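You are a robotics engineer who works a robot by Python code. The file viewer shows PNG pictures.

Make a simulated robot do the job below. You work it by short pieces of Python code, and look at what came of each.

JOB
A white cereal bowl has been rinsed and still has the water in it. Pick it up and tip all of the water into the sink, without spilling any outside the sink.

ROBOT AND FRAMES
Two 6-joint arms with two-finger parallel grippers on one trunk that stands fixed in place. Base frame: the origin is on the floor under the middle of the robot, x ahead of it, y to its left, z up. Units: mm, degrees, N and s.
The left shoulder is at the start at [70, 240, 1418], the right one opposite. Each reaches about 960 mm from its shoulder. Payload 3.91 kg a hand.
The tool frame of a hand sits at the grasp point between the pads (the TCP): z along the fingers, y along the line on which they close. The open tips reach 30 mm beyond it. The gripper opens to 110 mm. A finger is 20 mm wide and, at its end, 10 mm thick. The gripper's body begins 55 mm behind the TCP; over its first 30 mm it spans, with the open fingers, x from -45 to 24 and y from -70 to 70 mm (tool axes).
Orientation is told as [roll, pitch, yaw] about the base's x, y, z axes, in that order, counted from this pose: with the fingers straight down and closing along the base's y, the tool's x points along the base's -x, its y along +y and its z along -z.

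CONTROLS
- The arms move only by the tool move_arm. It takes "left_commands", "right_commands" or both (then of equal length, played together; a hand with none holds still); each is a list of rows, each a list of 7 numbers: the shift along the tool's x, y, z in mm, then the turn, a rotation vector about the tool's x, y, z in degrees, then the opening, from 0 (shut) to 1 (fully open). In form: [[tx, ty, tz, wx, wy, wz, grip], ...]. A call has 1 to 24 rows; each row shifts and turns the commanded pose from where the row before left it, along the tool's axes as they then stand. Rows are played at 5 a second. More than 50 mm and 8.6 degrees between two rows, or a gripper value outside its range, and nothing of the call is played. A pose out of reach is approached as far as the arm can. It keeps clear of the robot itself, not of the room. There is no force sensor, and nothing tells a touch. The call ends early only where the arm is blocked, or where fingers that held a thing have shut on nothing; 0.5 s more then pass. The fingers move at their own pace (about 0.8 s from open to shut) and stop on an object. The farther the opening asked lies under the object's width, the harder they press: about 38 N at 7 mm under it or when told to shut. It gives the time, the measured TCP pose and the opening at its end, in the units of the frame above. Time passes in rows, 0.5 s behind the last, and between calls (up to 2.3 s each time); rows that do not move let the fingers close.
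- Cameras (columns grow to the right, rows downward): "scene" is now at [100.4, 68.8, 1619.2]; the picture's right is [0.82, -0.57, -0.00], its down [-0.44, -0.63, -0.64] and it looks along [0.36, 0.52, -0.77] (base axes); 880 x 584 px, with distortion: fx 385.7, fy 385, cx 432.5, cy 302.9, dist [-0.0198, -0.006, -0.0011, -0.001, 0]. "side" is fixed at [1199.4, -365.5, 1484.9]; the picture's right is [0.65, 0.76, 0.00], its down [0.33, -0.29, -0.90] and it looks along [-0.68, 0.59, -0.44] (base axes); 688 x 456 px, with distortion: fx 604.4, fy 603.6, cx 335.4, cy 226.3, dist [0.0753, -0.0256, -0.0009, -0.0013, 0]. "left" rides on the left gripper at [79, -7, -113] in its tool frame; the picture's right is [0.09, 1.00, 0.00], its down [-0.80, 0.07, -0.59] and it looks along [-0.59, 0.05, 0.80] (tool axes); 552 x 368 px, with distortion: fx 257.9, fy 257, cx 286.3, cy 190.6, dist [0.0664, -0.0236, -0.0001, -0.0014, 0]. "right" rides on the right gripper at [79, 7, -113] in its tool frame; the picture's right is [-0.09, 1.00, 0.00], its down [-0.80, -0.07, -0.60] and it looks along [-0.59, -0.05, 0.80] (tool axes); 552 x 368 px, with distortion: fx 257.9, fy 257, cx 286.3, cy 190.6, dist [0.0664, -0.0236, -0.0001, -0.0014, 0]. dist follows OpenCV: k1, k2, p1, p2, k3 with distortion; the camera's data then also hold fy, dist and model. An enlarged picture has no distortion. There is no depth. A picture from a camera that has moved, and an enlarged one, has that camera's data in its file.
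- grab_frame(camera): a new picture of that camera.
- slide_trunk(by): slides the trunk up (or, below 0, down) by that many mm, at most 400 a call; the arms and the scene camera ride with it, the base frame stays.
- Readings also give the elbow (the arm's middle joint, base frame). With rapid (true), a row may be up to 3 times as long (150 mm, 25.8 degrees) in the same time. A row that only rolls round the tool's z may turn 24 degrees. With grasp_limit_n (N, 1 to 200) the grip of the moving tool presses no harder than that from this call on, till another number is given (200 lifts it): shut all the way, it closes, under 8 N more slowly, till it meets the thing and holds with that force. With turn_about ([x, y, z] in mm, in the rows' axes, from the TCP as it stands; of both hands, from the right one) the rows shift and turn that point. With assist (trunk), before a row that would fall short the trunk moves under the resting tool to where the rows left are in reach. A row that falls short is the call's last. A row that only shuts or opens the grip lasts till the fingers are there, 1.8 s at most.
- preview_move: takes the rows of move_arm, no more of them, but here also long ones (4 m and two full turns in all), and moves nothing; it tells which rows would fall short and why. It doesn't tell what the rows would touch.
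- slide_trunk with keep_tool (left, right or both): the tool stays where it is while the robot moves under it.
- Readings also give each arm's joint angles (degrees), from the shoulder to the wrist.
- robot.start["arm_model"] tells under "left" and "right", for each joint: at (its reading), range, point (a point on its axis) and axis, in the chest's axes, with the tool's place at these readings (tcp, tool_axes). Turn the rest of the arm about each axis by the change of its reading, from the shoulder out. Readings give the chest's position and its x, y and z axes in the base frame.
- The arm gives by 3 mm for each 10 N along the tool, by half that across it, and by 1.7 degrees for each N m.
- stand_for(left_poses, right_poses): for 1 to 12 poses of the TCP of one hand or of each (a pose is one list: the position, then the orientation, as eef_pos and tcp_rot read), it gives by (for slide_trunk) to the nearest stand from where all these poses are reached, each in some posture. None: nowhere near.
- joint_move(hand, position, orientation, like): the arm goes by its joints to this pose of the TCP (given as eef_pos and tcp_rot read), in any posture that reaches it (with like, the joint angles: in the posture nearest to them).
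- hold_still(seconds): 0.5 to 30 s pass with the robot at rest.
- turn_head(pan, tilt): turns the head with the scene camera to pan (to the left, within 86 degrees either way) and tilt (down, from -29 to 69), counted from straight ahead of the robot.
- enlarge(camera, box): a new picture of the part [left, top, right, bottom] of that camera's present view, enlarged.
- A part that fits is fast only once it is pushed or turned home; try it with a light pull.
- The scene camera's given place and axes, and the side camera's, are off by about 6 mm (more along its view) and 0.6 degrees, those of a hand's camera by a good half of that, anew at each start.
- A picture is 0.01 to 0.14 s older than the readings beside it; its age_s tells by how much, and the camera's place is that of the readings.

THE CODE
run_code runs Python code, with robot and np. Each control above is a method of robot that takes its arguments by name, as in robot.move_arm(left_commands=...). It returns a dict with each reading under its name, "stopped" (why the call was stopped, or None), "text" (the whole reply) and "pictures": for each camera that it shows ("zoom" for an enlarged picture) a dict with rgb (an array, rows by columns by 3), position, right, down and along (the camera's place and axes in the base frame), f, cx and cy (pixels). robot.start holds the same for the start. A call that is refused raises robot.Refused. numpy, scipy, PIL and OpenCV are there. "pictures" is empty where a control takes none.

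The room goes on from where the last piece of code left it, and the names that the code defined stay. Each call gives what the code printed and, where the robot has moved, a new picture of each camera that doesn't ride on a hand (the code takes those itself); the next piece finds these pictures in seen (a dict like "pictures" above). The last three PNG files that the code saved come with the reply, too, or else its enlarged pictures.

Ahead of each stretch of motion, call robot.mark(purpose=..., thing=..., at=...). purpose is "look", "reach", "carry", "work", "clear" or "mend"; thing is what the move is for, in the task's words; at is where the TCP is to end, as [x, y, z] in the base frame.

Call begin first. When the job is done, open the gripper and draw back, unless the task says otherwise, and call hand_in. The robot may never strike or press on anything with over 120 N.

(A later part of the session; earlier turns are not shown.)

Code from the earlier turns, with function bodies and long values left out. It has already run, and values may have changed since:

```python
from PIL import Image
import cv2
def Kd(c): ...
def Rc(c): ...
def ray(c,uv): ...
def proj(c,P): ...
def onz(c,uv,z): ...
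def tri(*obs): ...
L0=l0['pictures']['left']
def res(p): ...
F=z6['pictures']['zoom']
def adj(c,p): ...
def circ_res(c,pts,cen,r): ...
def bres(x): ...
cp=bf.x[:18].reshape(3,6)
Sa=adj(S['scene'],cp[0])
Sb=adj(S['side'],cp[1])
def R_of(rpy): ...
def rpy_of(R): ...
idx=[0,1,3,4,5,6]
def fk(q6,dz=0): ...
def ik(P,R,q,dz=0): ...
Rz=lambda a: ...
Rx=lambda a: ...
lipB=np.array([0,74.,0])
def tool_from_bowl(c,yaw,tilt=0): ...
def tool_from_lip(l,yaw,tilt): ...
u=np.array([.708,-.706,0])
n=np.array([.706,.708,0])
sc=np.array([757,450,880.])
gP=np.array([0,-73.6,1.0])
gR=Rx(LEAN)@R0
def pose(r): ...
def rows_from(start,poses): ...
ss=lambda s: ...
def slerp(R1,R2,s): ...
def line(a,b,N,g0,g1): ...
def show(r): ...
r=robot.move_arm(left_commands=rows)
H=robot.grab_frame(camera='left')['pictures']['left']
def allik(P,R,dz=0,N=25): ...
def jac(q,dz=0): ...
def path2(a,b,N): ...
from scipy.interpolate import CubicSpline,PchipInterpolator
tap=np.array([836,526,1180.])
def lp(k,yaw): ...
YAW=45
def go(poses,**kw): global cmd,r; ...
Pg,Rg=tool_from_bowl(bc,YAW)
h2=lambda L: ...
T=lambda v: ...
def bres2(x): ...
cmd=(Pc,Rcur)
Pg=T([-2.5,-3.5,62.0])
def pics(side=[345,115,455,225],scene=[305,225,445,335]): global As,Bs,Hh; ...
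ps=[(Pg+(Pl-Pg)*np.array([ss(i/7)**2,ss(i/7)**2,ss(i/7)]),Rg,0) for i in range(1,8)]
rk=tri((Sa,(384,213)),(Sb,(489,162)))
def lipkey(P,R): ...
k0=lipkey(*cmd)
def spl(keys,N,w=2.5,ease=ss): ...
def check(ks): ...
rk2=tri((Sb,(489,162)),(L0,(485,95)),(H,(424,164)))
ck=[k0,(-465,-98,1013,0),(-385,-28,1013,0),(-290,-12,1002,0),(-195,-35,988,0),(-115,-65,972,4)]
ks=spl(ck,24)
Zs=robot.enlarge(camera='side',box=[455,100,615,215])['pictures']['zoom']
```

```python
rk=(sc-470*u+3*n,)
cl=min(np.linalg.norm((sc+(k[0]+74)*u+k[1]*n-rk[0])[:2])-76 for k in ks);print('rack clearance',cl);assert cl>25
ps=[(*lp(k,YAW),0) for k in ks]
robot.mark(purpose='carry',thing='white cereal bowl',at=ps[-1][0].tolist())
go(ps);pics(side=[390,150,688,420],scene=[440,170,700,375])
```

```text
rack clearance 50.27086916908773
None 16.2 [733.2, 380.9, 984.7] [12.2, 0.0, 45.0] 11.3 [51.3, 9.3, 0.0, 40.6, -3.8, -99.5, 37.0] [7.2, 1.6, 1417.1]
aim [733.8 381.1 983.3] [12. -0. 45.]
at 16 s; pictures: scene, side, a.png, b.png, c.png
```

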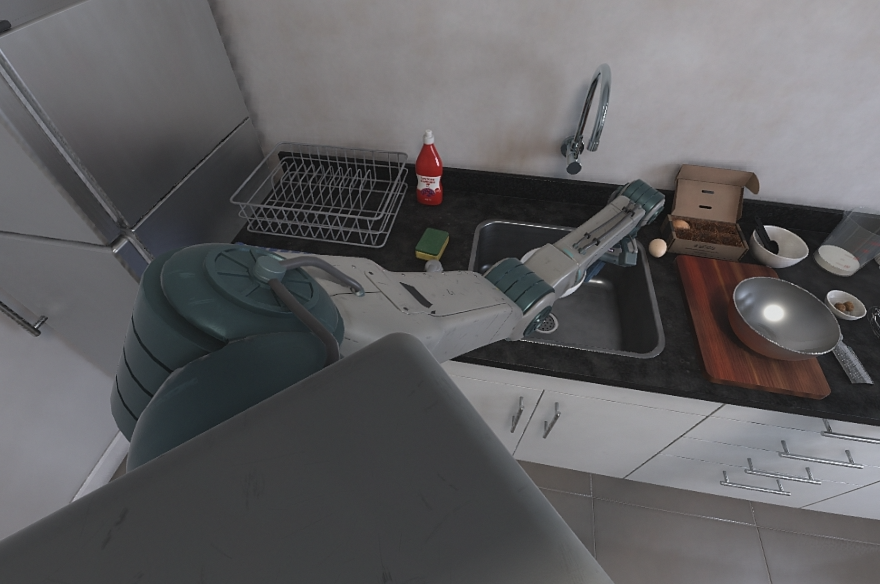

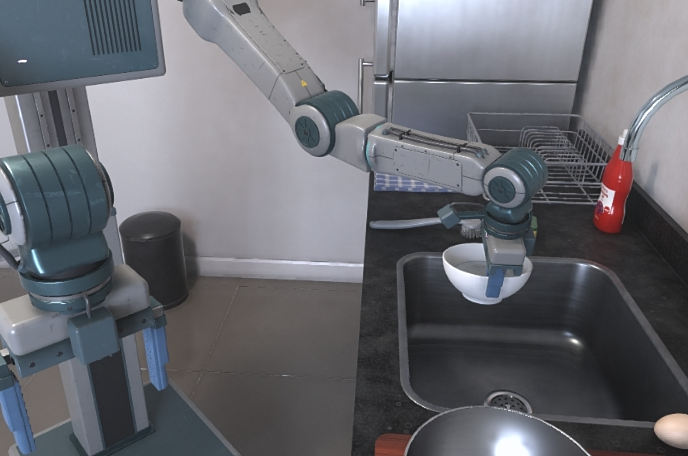

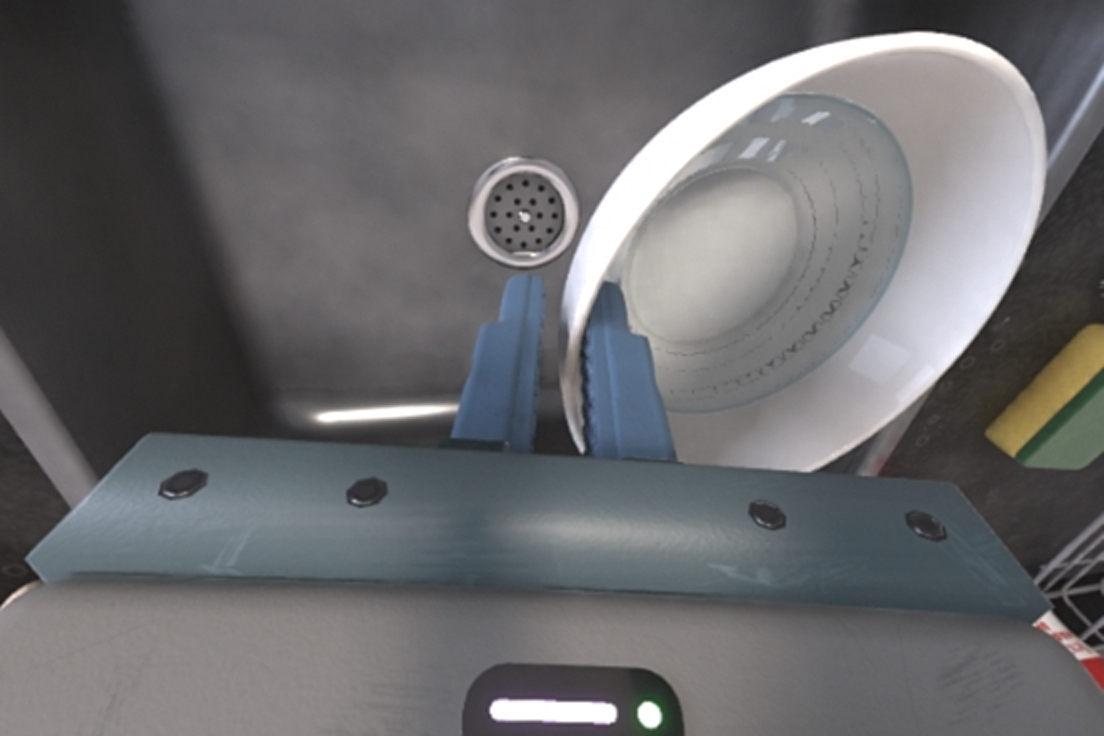

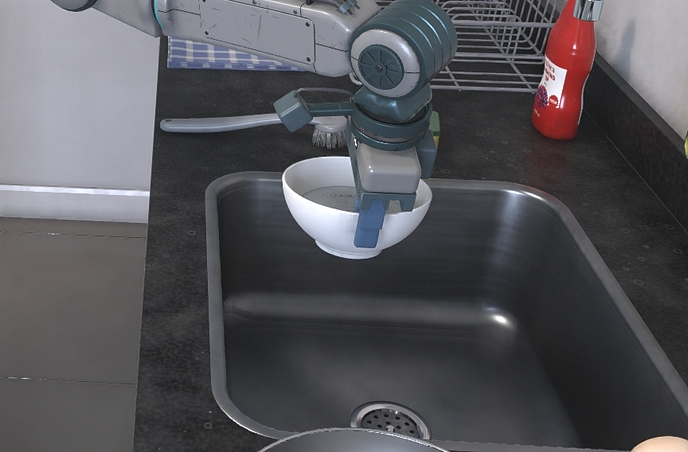

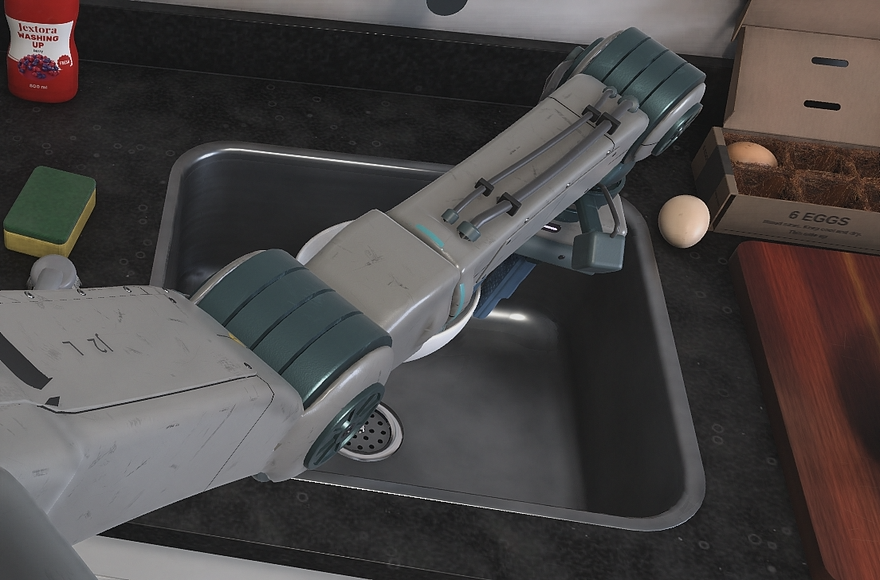

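```python
pk=np.array([(-115,-65,972,4),(-55,-55,915,24),(-30,-50,890,45),(-15,-50,890,65),(-5,-50,902,85),(5,-50,915,110)],float)
fp=PchipInterpolator(pk[:,3],pk)
t1=np.r_[4.5,6,8.5,11.5,15,18.5,22,np.linspace(25,62,17)]
t2=np.r_[65,69,74,79,85,91,97,102,106,109,110]
check([fp(t) for t in np.r_[t1,t2][::3]])
p1=[(*lp(fp(t),YAW),0) for t in t1];p2=[(*lp(fp(t),YAW),0) for t in t2]
tx=robot.preview_move(left_commands=rows_from(cmd,(p1+p2)[::2]))['text'];print(tx);assert tx.startswith('every')
robot.mark(purpose='work',thing='tip the water from the bowl into the sink',at=p2[-1][0].tolist())
go(p1)
m1=robot.grab_frame(camera='left')['pictures']['left']['rgb']
go(p2)
r=robot.hold_still(seconds=2.0)
pics(side=[390,150,688,420],scene=[440,170,700,375])
Image.fromarray(np.hstack([m1,Hh['rgb']])).save('a.png')
```

```text
[-113.1  -64.7  970.2    4.5] [ 52.8   9.1  36.7  -3.7 -96.9  37.2] 0.0 rack 360 tap 188 base 908 wristz 1169
[-87.6 -60.6 946.2  11.5] [ 53.7   9.2  34.4   1.9 -91.2  37.4] 0.0 rack 383 tap 184 base 894 wristz 1166
[-58.8 -55.7 918.7  22. ] [ 52.5  10.4  36.1  11.1 -85.5  36.4] 0.0 rack 407 tap 175 base 883 wristz 1164
[-46.4 -53.1 905.5  29.6] [ 49.8  12.1  40.9  18.8 -83.4  35.4] 0.0 rack 415 tap 166 base 883 wristz 1164
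[-38.2 -51.1 895.4  36.6] [ 47.   14.   45.3  26.4 -81.3  34.4] 0.0 rack 418 tap 161 base 885 wristz 1162
[-31.4 -50.  890.2  43.5] [ 44.   16.1  49.9  34.3 -79.4  33.5] 0.0 rack 419 tap 160 base 892 wristz 1161
[-25.3 -50.  890.   50.4] [ 41.   18.5  54.4  42.5 -77.3  32.7] 0.0 rack 419 tap 165 base 904 wristz 1161
[-20.  -50.  890.   57.4] [ 38.1  20.9  57.8  51.2 -74.4  31.4] 0.0 rack 417 tap 174 base 916 wristz 1157
[-15. -50. 890.  65.] [ 34.9  23.6  60.4  61.1 -70.7  28.8] 0.0 rack 413 tap 188 base 928 wristz 1149
[ -7.7 -50.  897.8  79. ] [ 29.5  28.3  63.1  81.  -64.2  21.2] 0.0 rack 403 tap 220 base 957 wristz 1129
[  0.1 -50.  908.5  97. ] [ 24.1  32.   60.9 109.3 -60.2   3.8] 0.0 rack 388 tap 263 base 990 wristz 1085
[  4.7 -50.  914.5 109. ] [ 22.5  32.5  55.4 127.1 -63.7  -9.7] 0.0 rack 378 tap 285 base 1007 wristz 1044
every row is in reach
None 21.7 [755.9, 377.3, 1024.4] [-45.5, 0.0, 45.1] 11.2 [35.3, 22.9, 0.0, 62.3, 56.7, -73.2, 31.7] [7.2, 0.7, 1417.1]
aim [ 758.1  378.1 1020.8] [-46.   0.  45.]
None 25.1 [688.5, 446.6, 1053.4] [-93.8, 0.1, 44.7] 11.0 [21.4, 33.1, 0.0, 56.9, 128.6, -63.6, -9.9] [4.7, 2.0, 1417.1]
aim [ 688.9  447.4 1053.4] [-94.   0.  45.]
at 27 s; pictures: scene, side, b.png, c.png, a.png
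```

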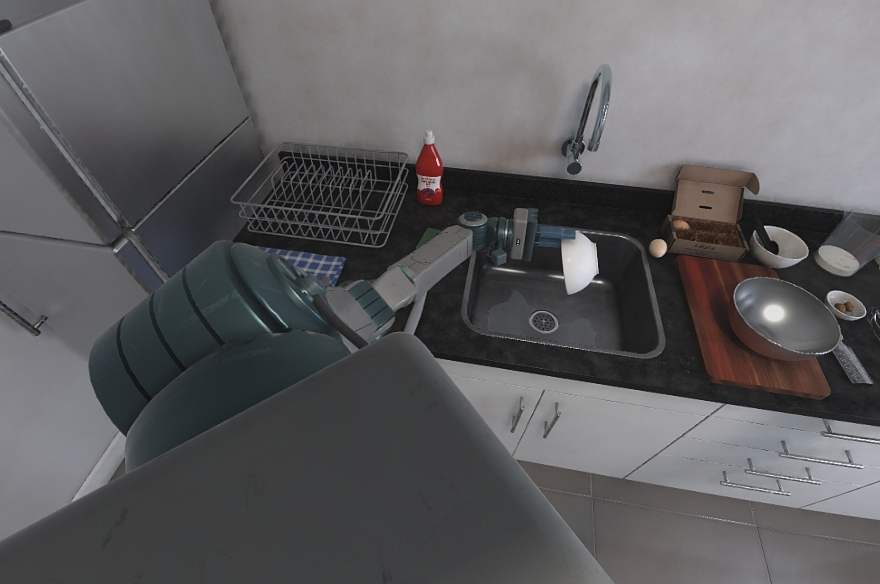

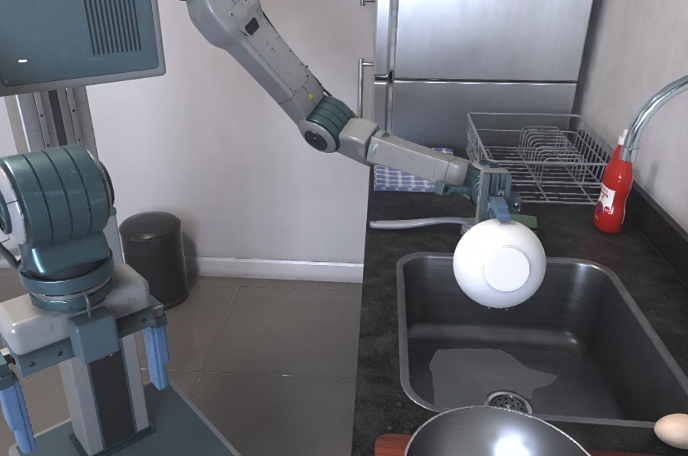

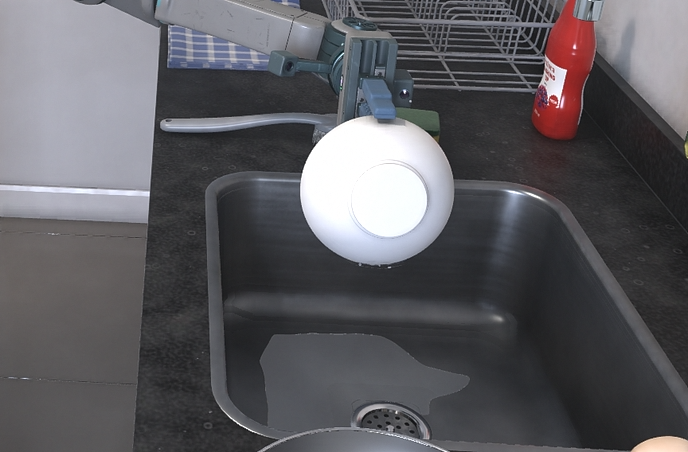

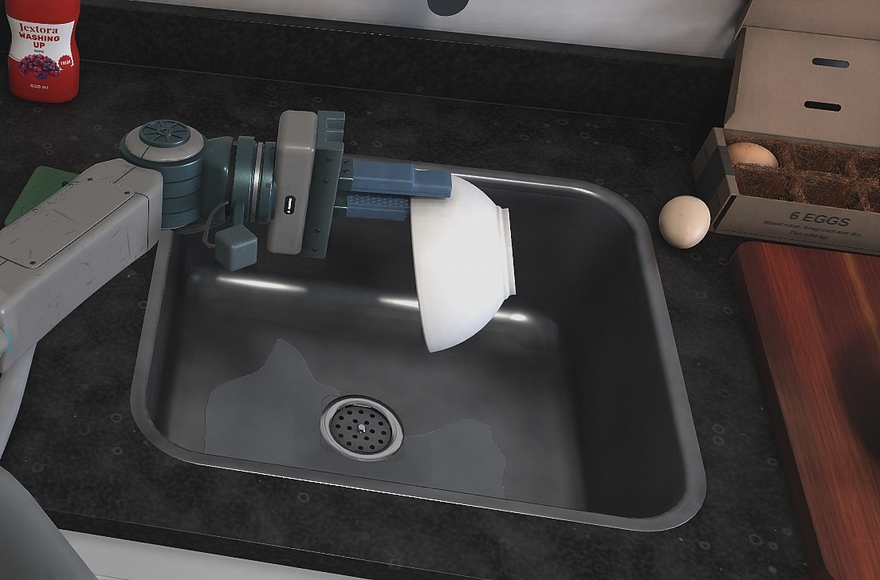

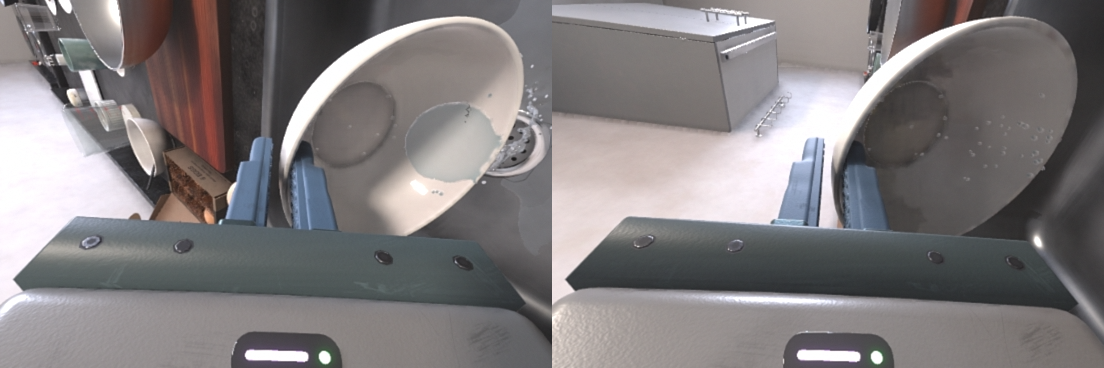

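```python
d1=robot.enlarge(camera='left',box=[290,50,540,215])['pictures']['zoom']['rgb']
r=robot.hold_still(seconds=2.0)
d2=robot.enlarge(camera='left',box=[290,50,540,215])['pictures']['zoom']['rgb']
Image.fromarray(cv2.resize(np.hstack([d1,d2]),None,fx=1.5,fy=1.5,interpolation=cv2.INTER_CUBIC)).save('a.png')
Image.fromarray(robot.enlarge(camera='side',box=[455,265,545,335])['pictures']['zoom']['rgb']).save('b.png')
```

```text
at 29 s; pictures: scene, side, a.png, b.png
```

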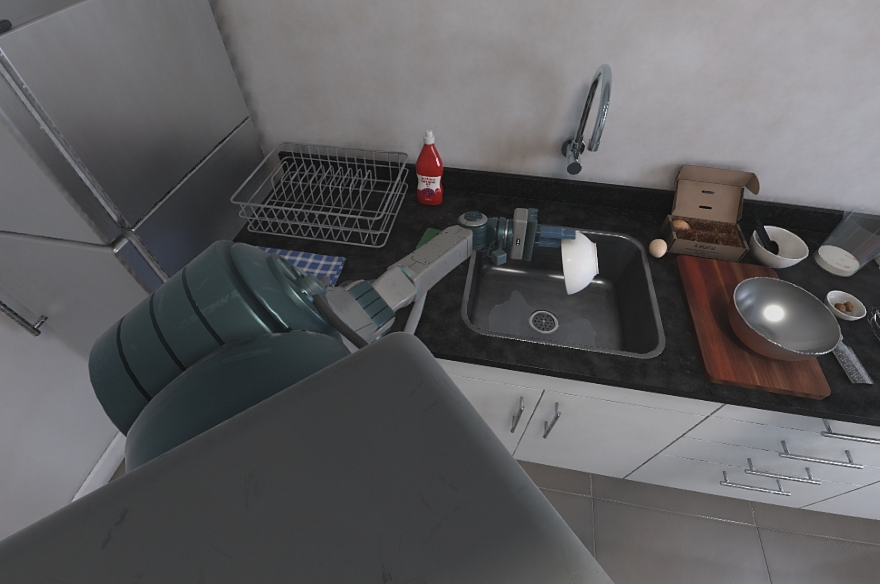

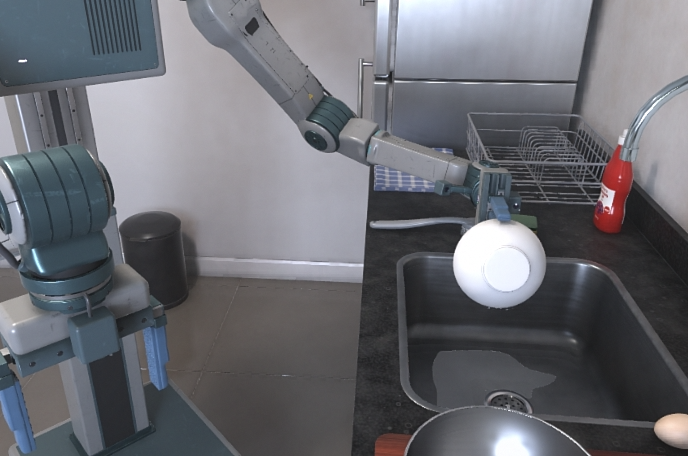

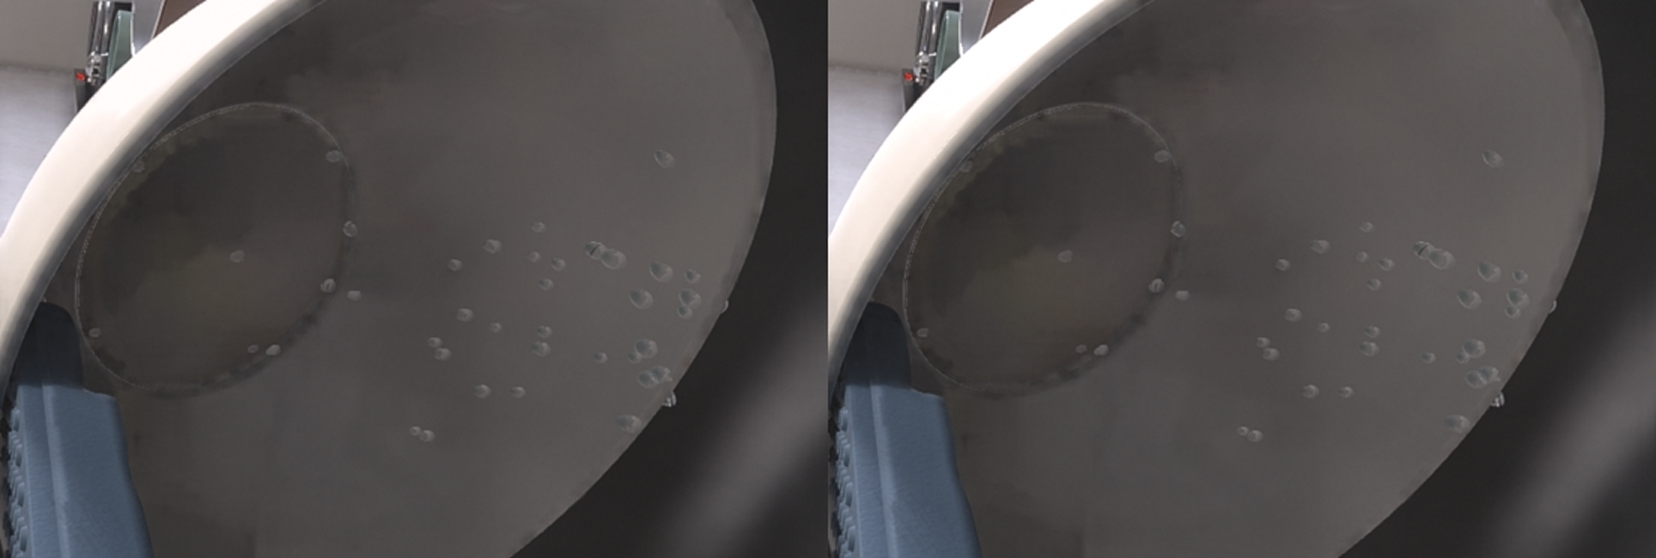

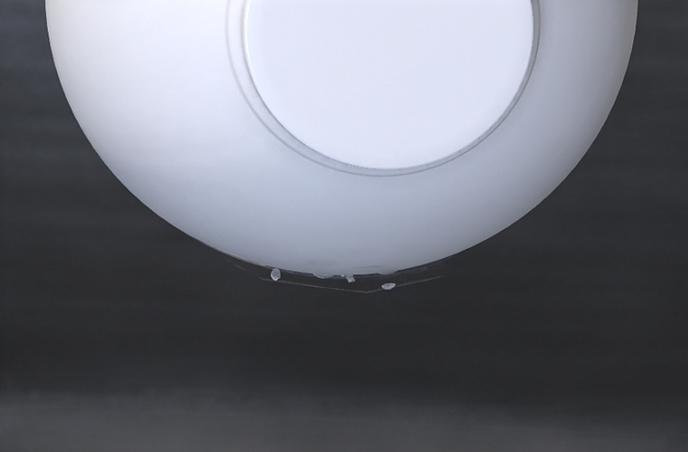

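```python
rkeys=np.array([(-170,-40,986,0),(-115,-48,950,28),(-55,-50,920,65),(5,-50,915,110)],float)
fr=PchipInterpolator(rkeys[:,3],rkeys)
st=np.array([2,4,6,7.5,8,8,8,8,8,8,8,8,8,7.5,6,4,2]);tt=110-np.cumsum(st)*110/st.sum();tt[-1]=0
ka=[fr(t) for t in tt]
Pd=Pg+8*n+[0,0,1.0];kd=lipkey(Pd+[0,0,14],Rg)
kb=spl([ka[-1],(-290,-12,1002,0),(-385,-28,1013,0),(-465,-98,1012,0),(-530,-174,996,0),kd],19)
check(ka[::2]+kb)
pa=[(*lp(k,YAW),0) for k in ka];pb=[(*lp(k,YAW),0) for k in kb]
tx=robot.preview_move(left_commands=rows_from(cmd,(pa+pb)[1::2]))['text'];print(tx);assert tx.startswith('every')
robot.mark(purpose='carry',thing='white cereal bowl',at=Pd.tolist())
go(pa);go(pb);pics()
```

```text
[  2.7 -50.  915.  108. ] [ 22.4  32.8  56.2 125.9 -63.1  -8.5] 0.0 rack 377 tap 285 base 1006 wristz 1048
[ -9.5 -50.  915.4  98.1] [ 22.8  33.5  62.1 112.1 -60.1   3.4] 0.0 rack 377 tap 273 base 998 wristz 1087
[-29.8 -50.  917.   82.7] [ 25.9  32.6  67.2  89.1 -63.1  20.6] 0.0 rack 377 tap 247 base 982 wristz 1139
[-52.2 -50.  919.6  66.9] [ 31.   29.2  68.1  67.5 -72.3  31.8] 0.0 rack 374 tap 215 base 961 wristz 1176
[-76.3 -49.7 927.4  51. ] [ 36.5  24.6  65.5  48.5 -82.9  36.5] 0.0 rack 367 tap 186 base 942 wristz 1198
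[-102.4  -48.6  942.6   35.2] [ 41.7  19.9  60.2  30.7 -91.9  37.1] 0.0 rack 355 tap 165 base 930 wristz 1208
[-131.   -46.5  959.6   19.3] [ 46.3  16.   52.   13.9 -97.3  35.5] 0.0 rack 336 tap 156 base 920 wristz 1199
[-157.6  -42.3  977.3    5.9] [ 49.9  13.7  43.    0.5 -99.4  34. ] 0.0 rack 313 tap 153 base 917 wristz 1181
[-170.  -40.  986.    0.] [ 51.5  13.1  38.3  -5.2 -99.6  33.6] 0.0 rack 300 tap 152 base 918 wristz 1170
[-173.6  -38.8  986.5    0. ] [ 51.2  13.4  38.9  -5.  -99.8  33.4] 0.0 rack 297 tap 151 base 918 wristz 1170
[-183.9  -35.5  987.8    0. ] [  50.4   14.3   40.3   -4.4 -100.5   32.7] 0.0 rack 286 tap 146 base 920 wristz 1171
[-200.   -30.4  989.9    0. ] [  49.3   15.8   42.4   -3.4 -101.3   31.7] 0.0 rack 270 tap 140 base 922 wristz 1174
[-221.5  -24.2  992.7    0. ] [  47.8   17.7   44.8   -1.9 -102.3   30.5] 0.0 rack 248 tap 136 base 925 wristz 1176
[-247.5  -17.9  996.2    0. ] [  45.9   20.2   47.8   -0.1 -103.5   29.2] 0.0 rack 221 tap 137 base 928 wristz 1180
[-277.8  -13.  1000.3    0. ] [  43.6   23.    51.3    2.4 -104.9   28. ] 0.0 rack 191 tap 147 base 932 wristz 1184
[-311.7  -11.6 1005.     0. ] [  40.4   26.4   55.8    5.6 -106.5   27.2] 0.0 rack 157 tap 167 base 937 wristz 1189
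[-347.7  -15.6 1009.7    0. ] [  36.4   30.2   61.2    9.9 -108.4   27.1] 0.0 rack 121 tap 196 base 942 wristz 1193
[-382.5  -26.8 1012.9    0. ] [  31.2   34.2   67.4   15.  -110.    28.2] 0.0 rack 88 tap 230 base 945 wristz 1197
[-413.5  -46.1 1013.5    0. ] [  25.1   38.3   74.2   21.1 -111.2   31. ] 0.0 rack 63 tap 266 base 946 wristz 1197
[-440.8  -71.2 1012.7    0. ] [  18.2   42.7   81.2   27.8 -111.3   35.1] 0.0 rack 51 tap 303 base 945 wristz 1196
[-465.7  -98.8 1012.     0. ] [  10.7   47.5   88.    35.  -110.1   40.3] 0.0 rack 53 tap 340 base 944 wristz 1196
[-489.  -125.8 1011.6    0. ] [   3.    53.1   94.    42.2 -107.1   46. ] 0.0 rack 64 tap 375 base 944 wristz 1195
[-509.2 -149.6 1008.3    0. ] [  -4.7   58.6   98.5   48.4 -102.3   51.2] 0.0 rack 81 tap 405 base 940 wristz 1192
[-525.3 -168.5 1000.1    0. ] [-11.5  63.  101.4  52.3 -97.   55.1] 0.0 rack 97 tap 430 base 932 wristz 1184
[-536.9 -182.1  987.9    0. ] [-16.4  65.2 102.7  53.7 -92.7  57.3] 0.0 rack 109 tap 447 base 920 wristz 1172
[-544.9 -191.3  975.8    0. ] [-19.3  65.7 103.1  53.6 -90.   58.3] 0.0 rack 118 tap 460 base 908 wristz 1159
[-549.8 -196.9  967.5    0. ] [-20.9  65.7 103.2  53.3 -88.5  58.7] 0.0 rack 124 tap 467 base 900 wristz 1151
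[-551.5 -198.9  964.6    0. ] [-21.5  65.7 103.2  53.1 -88.   58.8] 0.0 rack 126 tap 470 base 897 wristz 1148
every row is in reach
None 33.1 [712.9, 435.8, 988.5] [15.0, 0.0, 44.8] 11.0 [49.7, 13.5, 0.0, 43.0, -3.9, -101.7, 33.5] [5.8, 1.5, 1416.8]
aim [712.8 437.3 987. ] [16.  0. 45.]
None 37.6 [330.1, 592.0, 966.3] [15.8, 0.0, 44.9] 11.1 [-22.8, 67.4, 0.0, 104.4, 54.3, -86.8, 60.3] [3.9, 3.2, 1416.4]
aim [330.5 594.2 965.6] [16.  0. 45.]
at 38 s; pictures: scene, side, a.png, b.png, c.png
```

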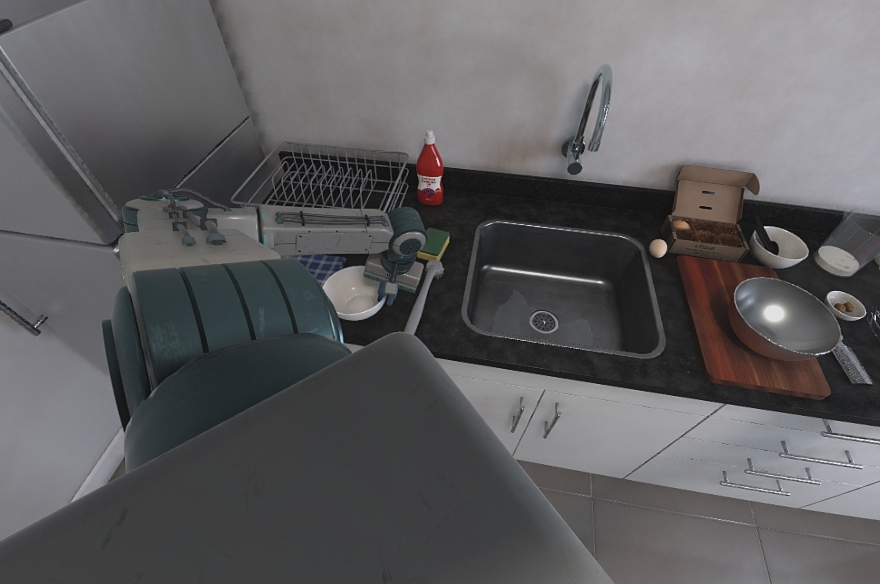

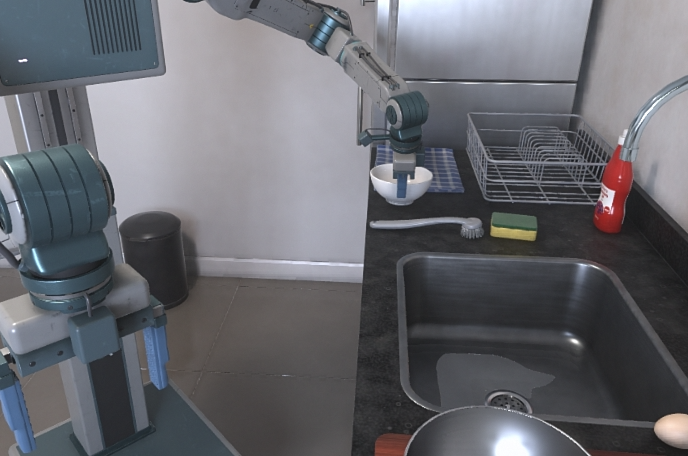

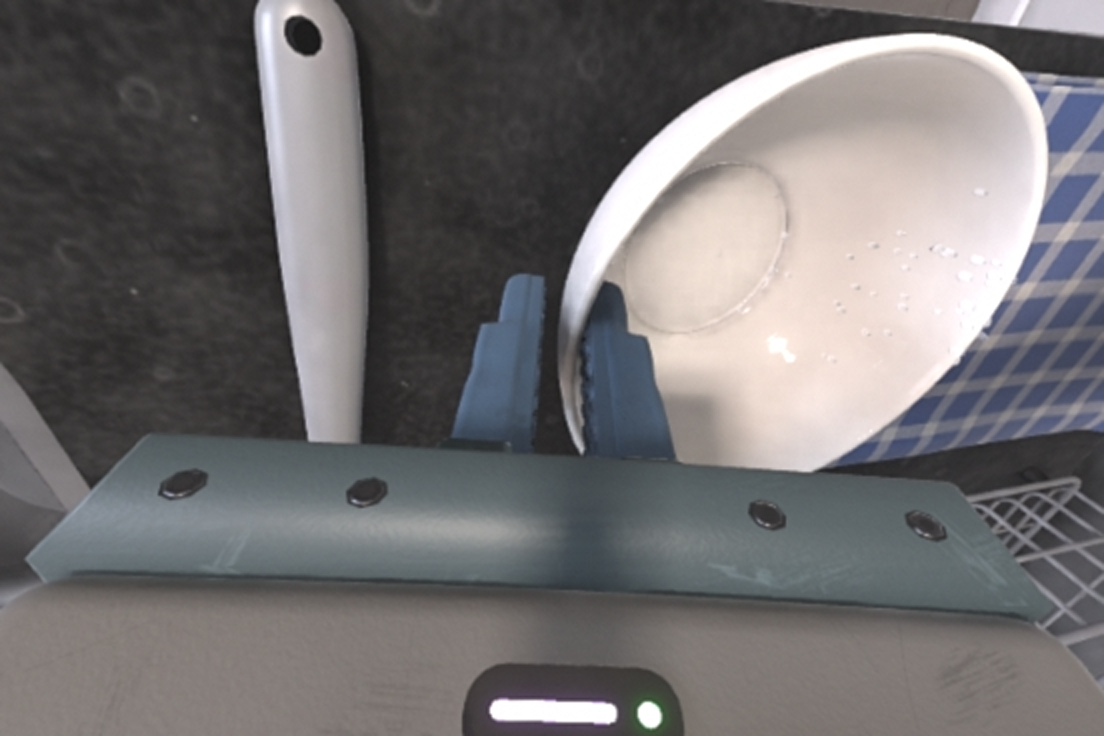

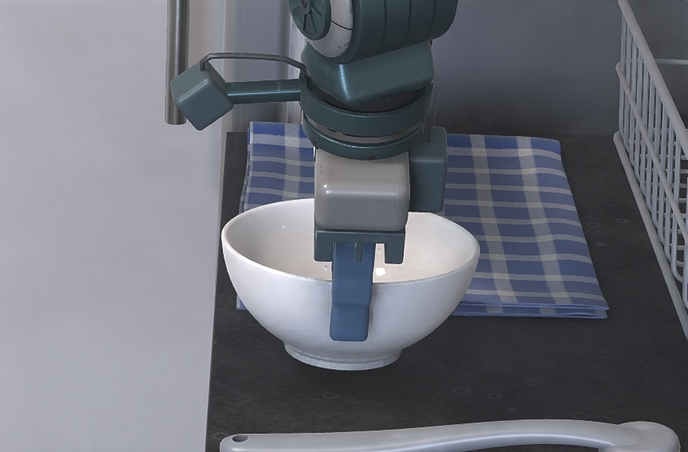

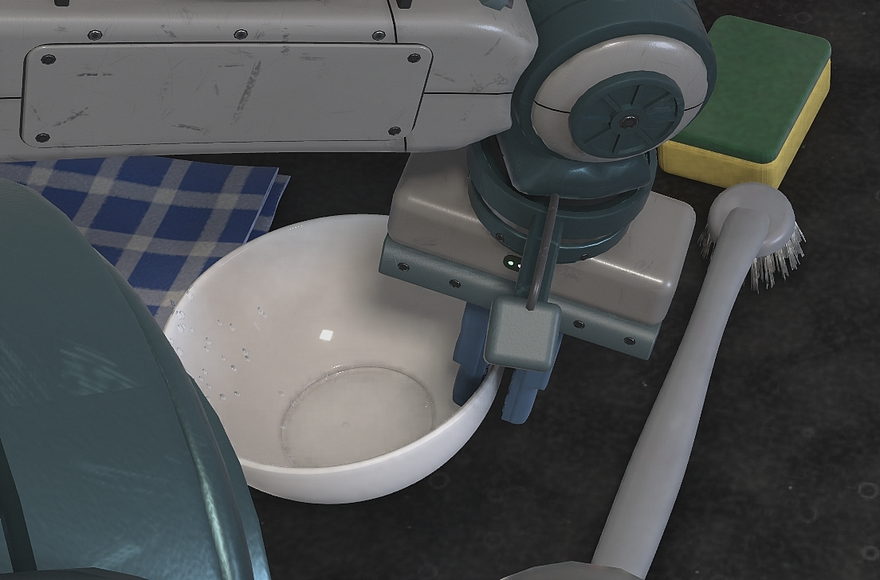

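```python
down=line(cmd,(Pd,Rg),4,0,0)+[(Pd,Rg,0)]
ax=-Rg[:,2]
ret=[(Pd,Rg,.2),(Pd,Rg,.34)]+[(Pd+ax*a+np.array([b,0,0]),Rg,g) for a,b,g in ((5,0,.34),(16,0,.34),(32,0,.34),(50,4,.34),(69,16,.4),(87,34,.6),(102,54,.8),(113,72,1),(119,82,1),(121,85,1))]
tx=robot.preview_move(left_commands=rows_from(cmd,down+ret))['text'];print(tx);assert tx.startswith('every')
q=np.array(r['left_joint angles'])[idx]
for P,R,g in ret: q,e=ik(P,R,q);print(P,q,round(e,1))
robot.mark(purpose='carry',thing='white cereal bowl',at=Pd.tolist())
go(down)
robot.mark(purpose='clear',thing='white cereal bowl',at=ret[-1][0].tolist())
go(ret);pics(side=[345,130,688,430],scene=[305,190,685,400])
```

```text
every row is in reach
[330.3 594.3 951.6] [-20.2  62.6 101.7  50.4 -88.8  57. ] 0.0
[330.3 594.3 951.6] [-20.2  62.6 101.7  50.4 -88.8  57. ] 0.0
[331.3 593.3 956.4] [-20.3  63.3 102.2  51.1 -89.   57.5] 0.0
[333.4 591.2 967. ] [-20.5  64.8 103.4  52.6 -89.2  58.6] 0.0
[336.6 588.  982.4] [-20.7  67.3 105.   54.8 -89.5  60.3] 0.0
[344.1 584.5 999.7] [-19.5  68.7 106.2  56.6 -91.   61.3] 0.0
[ 359.8  580.8 1017.9] [-14.9  67.3 106.3  56.3 -95.7  60.3] 0.0
[ 381.3  577.3 1035.2] [  -8.2   63.5  105.3   53.9 -102.4   57.8] 0.0
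[ 404.2  574.4 1049.6] [  -1.4   59.1  103.5   50.3 -108.8   54.6] 0.0
[ 424.3  572.2 1060.2] [   4.2   55.3  101.5   46.5 -113.4   51.6] 0.0
[ 435.5  571.1 1066. ] [   6.7   53.8  100.5   44.9 -115.    50.2] 1.3
[ 438.9  570.7 1067.9] [   7.2   53.6  100.3   44.8 -115.    50. ] 2.6
None 39.4 [329.7, 593.2, 953.8] [16.0, -0.1, 45.0] 11.1 [-21.3, 64.0, 0.0, 102.8, 51.4, -88.1, 58.2] [3.7, 2.9, 1416.4]
aim [330.3 594.3 951.6] [16.  0. 45.]
None 43.2 [437.6, 572.0, 1067.7] [15.6, -0.2, 44.6] 110.0 [6.9, 54.2, 0.0, 101.0, 45.4, -115.2, 50.3] [3.7, 1.1, 1416.4]
aim [ 438.9  570.7 1067.9] [16.  0. 45.]
at 43 s; pictures: scene, side, a.png, b.png, c.png
```

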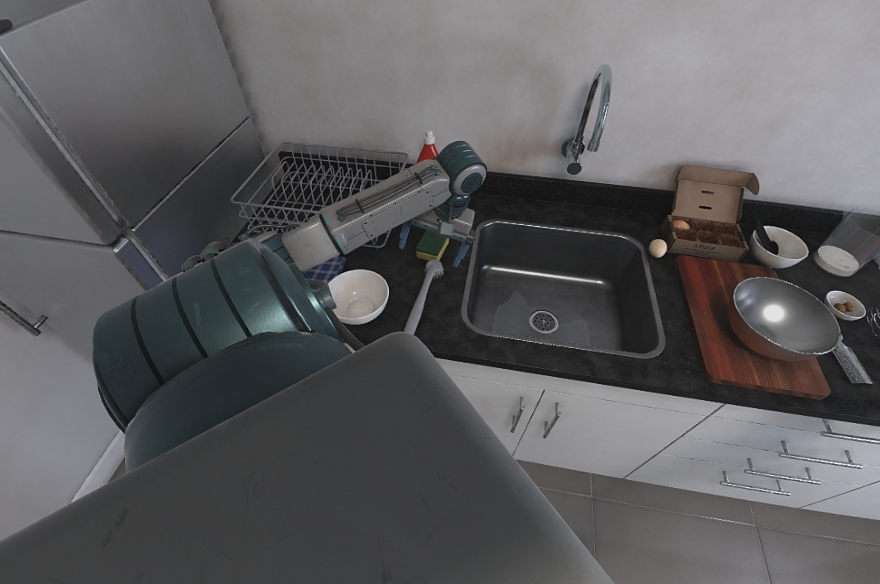

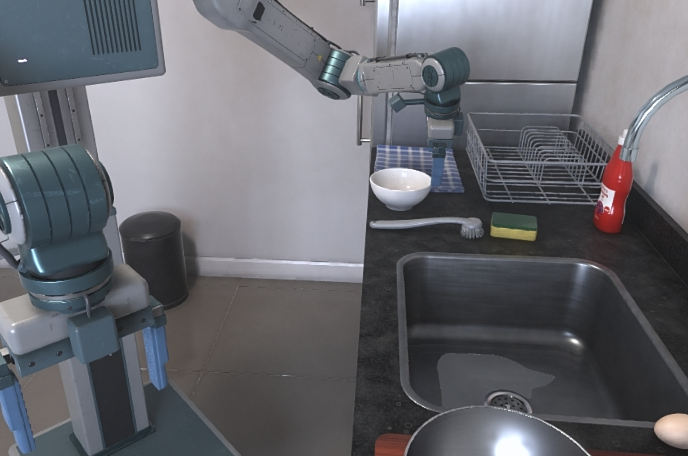

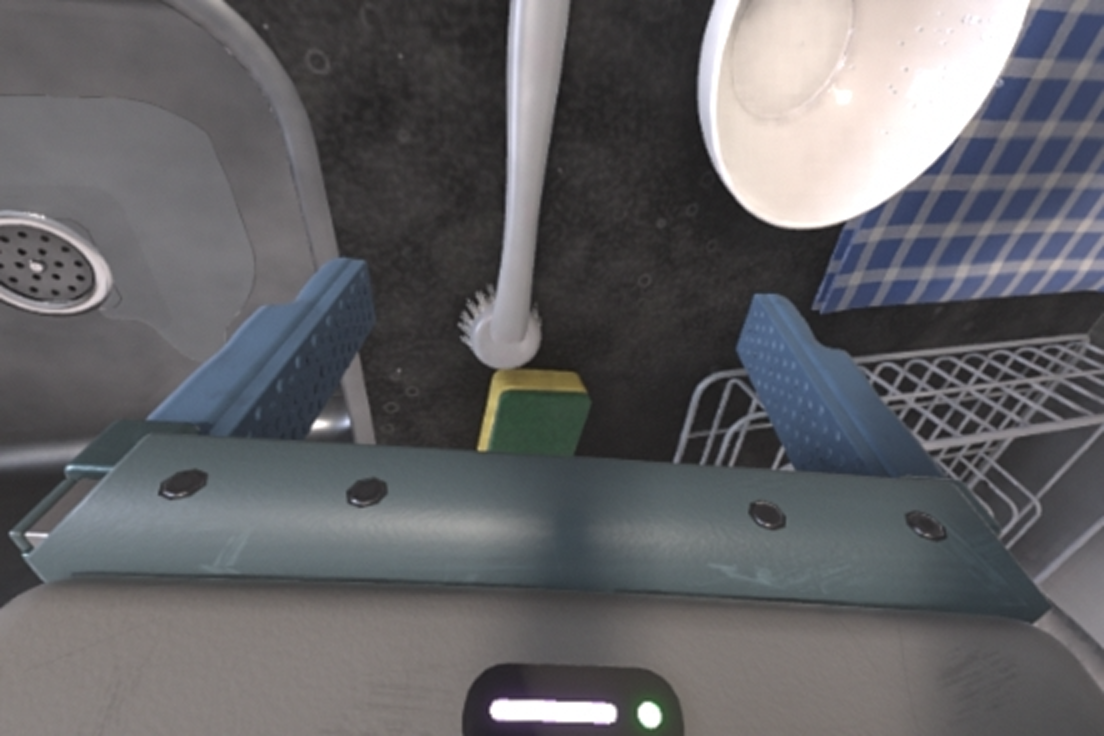

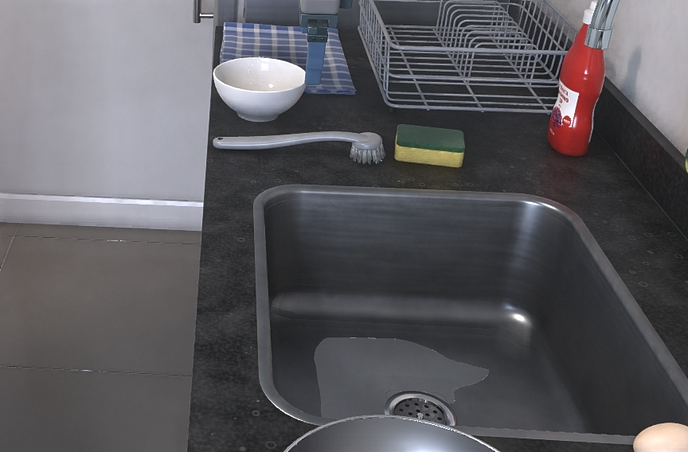

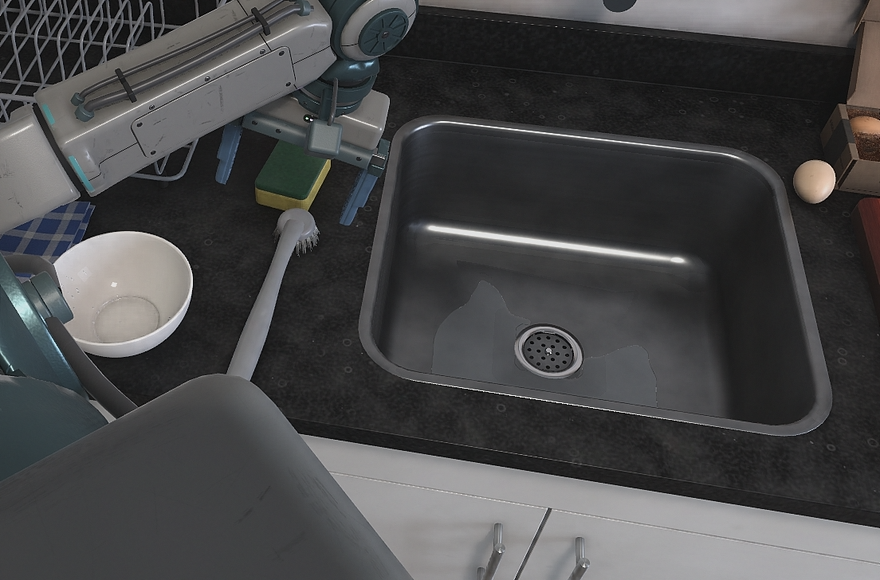

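Request:
hand_in()

```text
Handed in.
```

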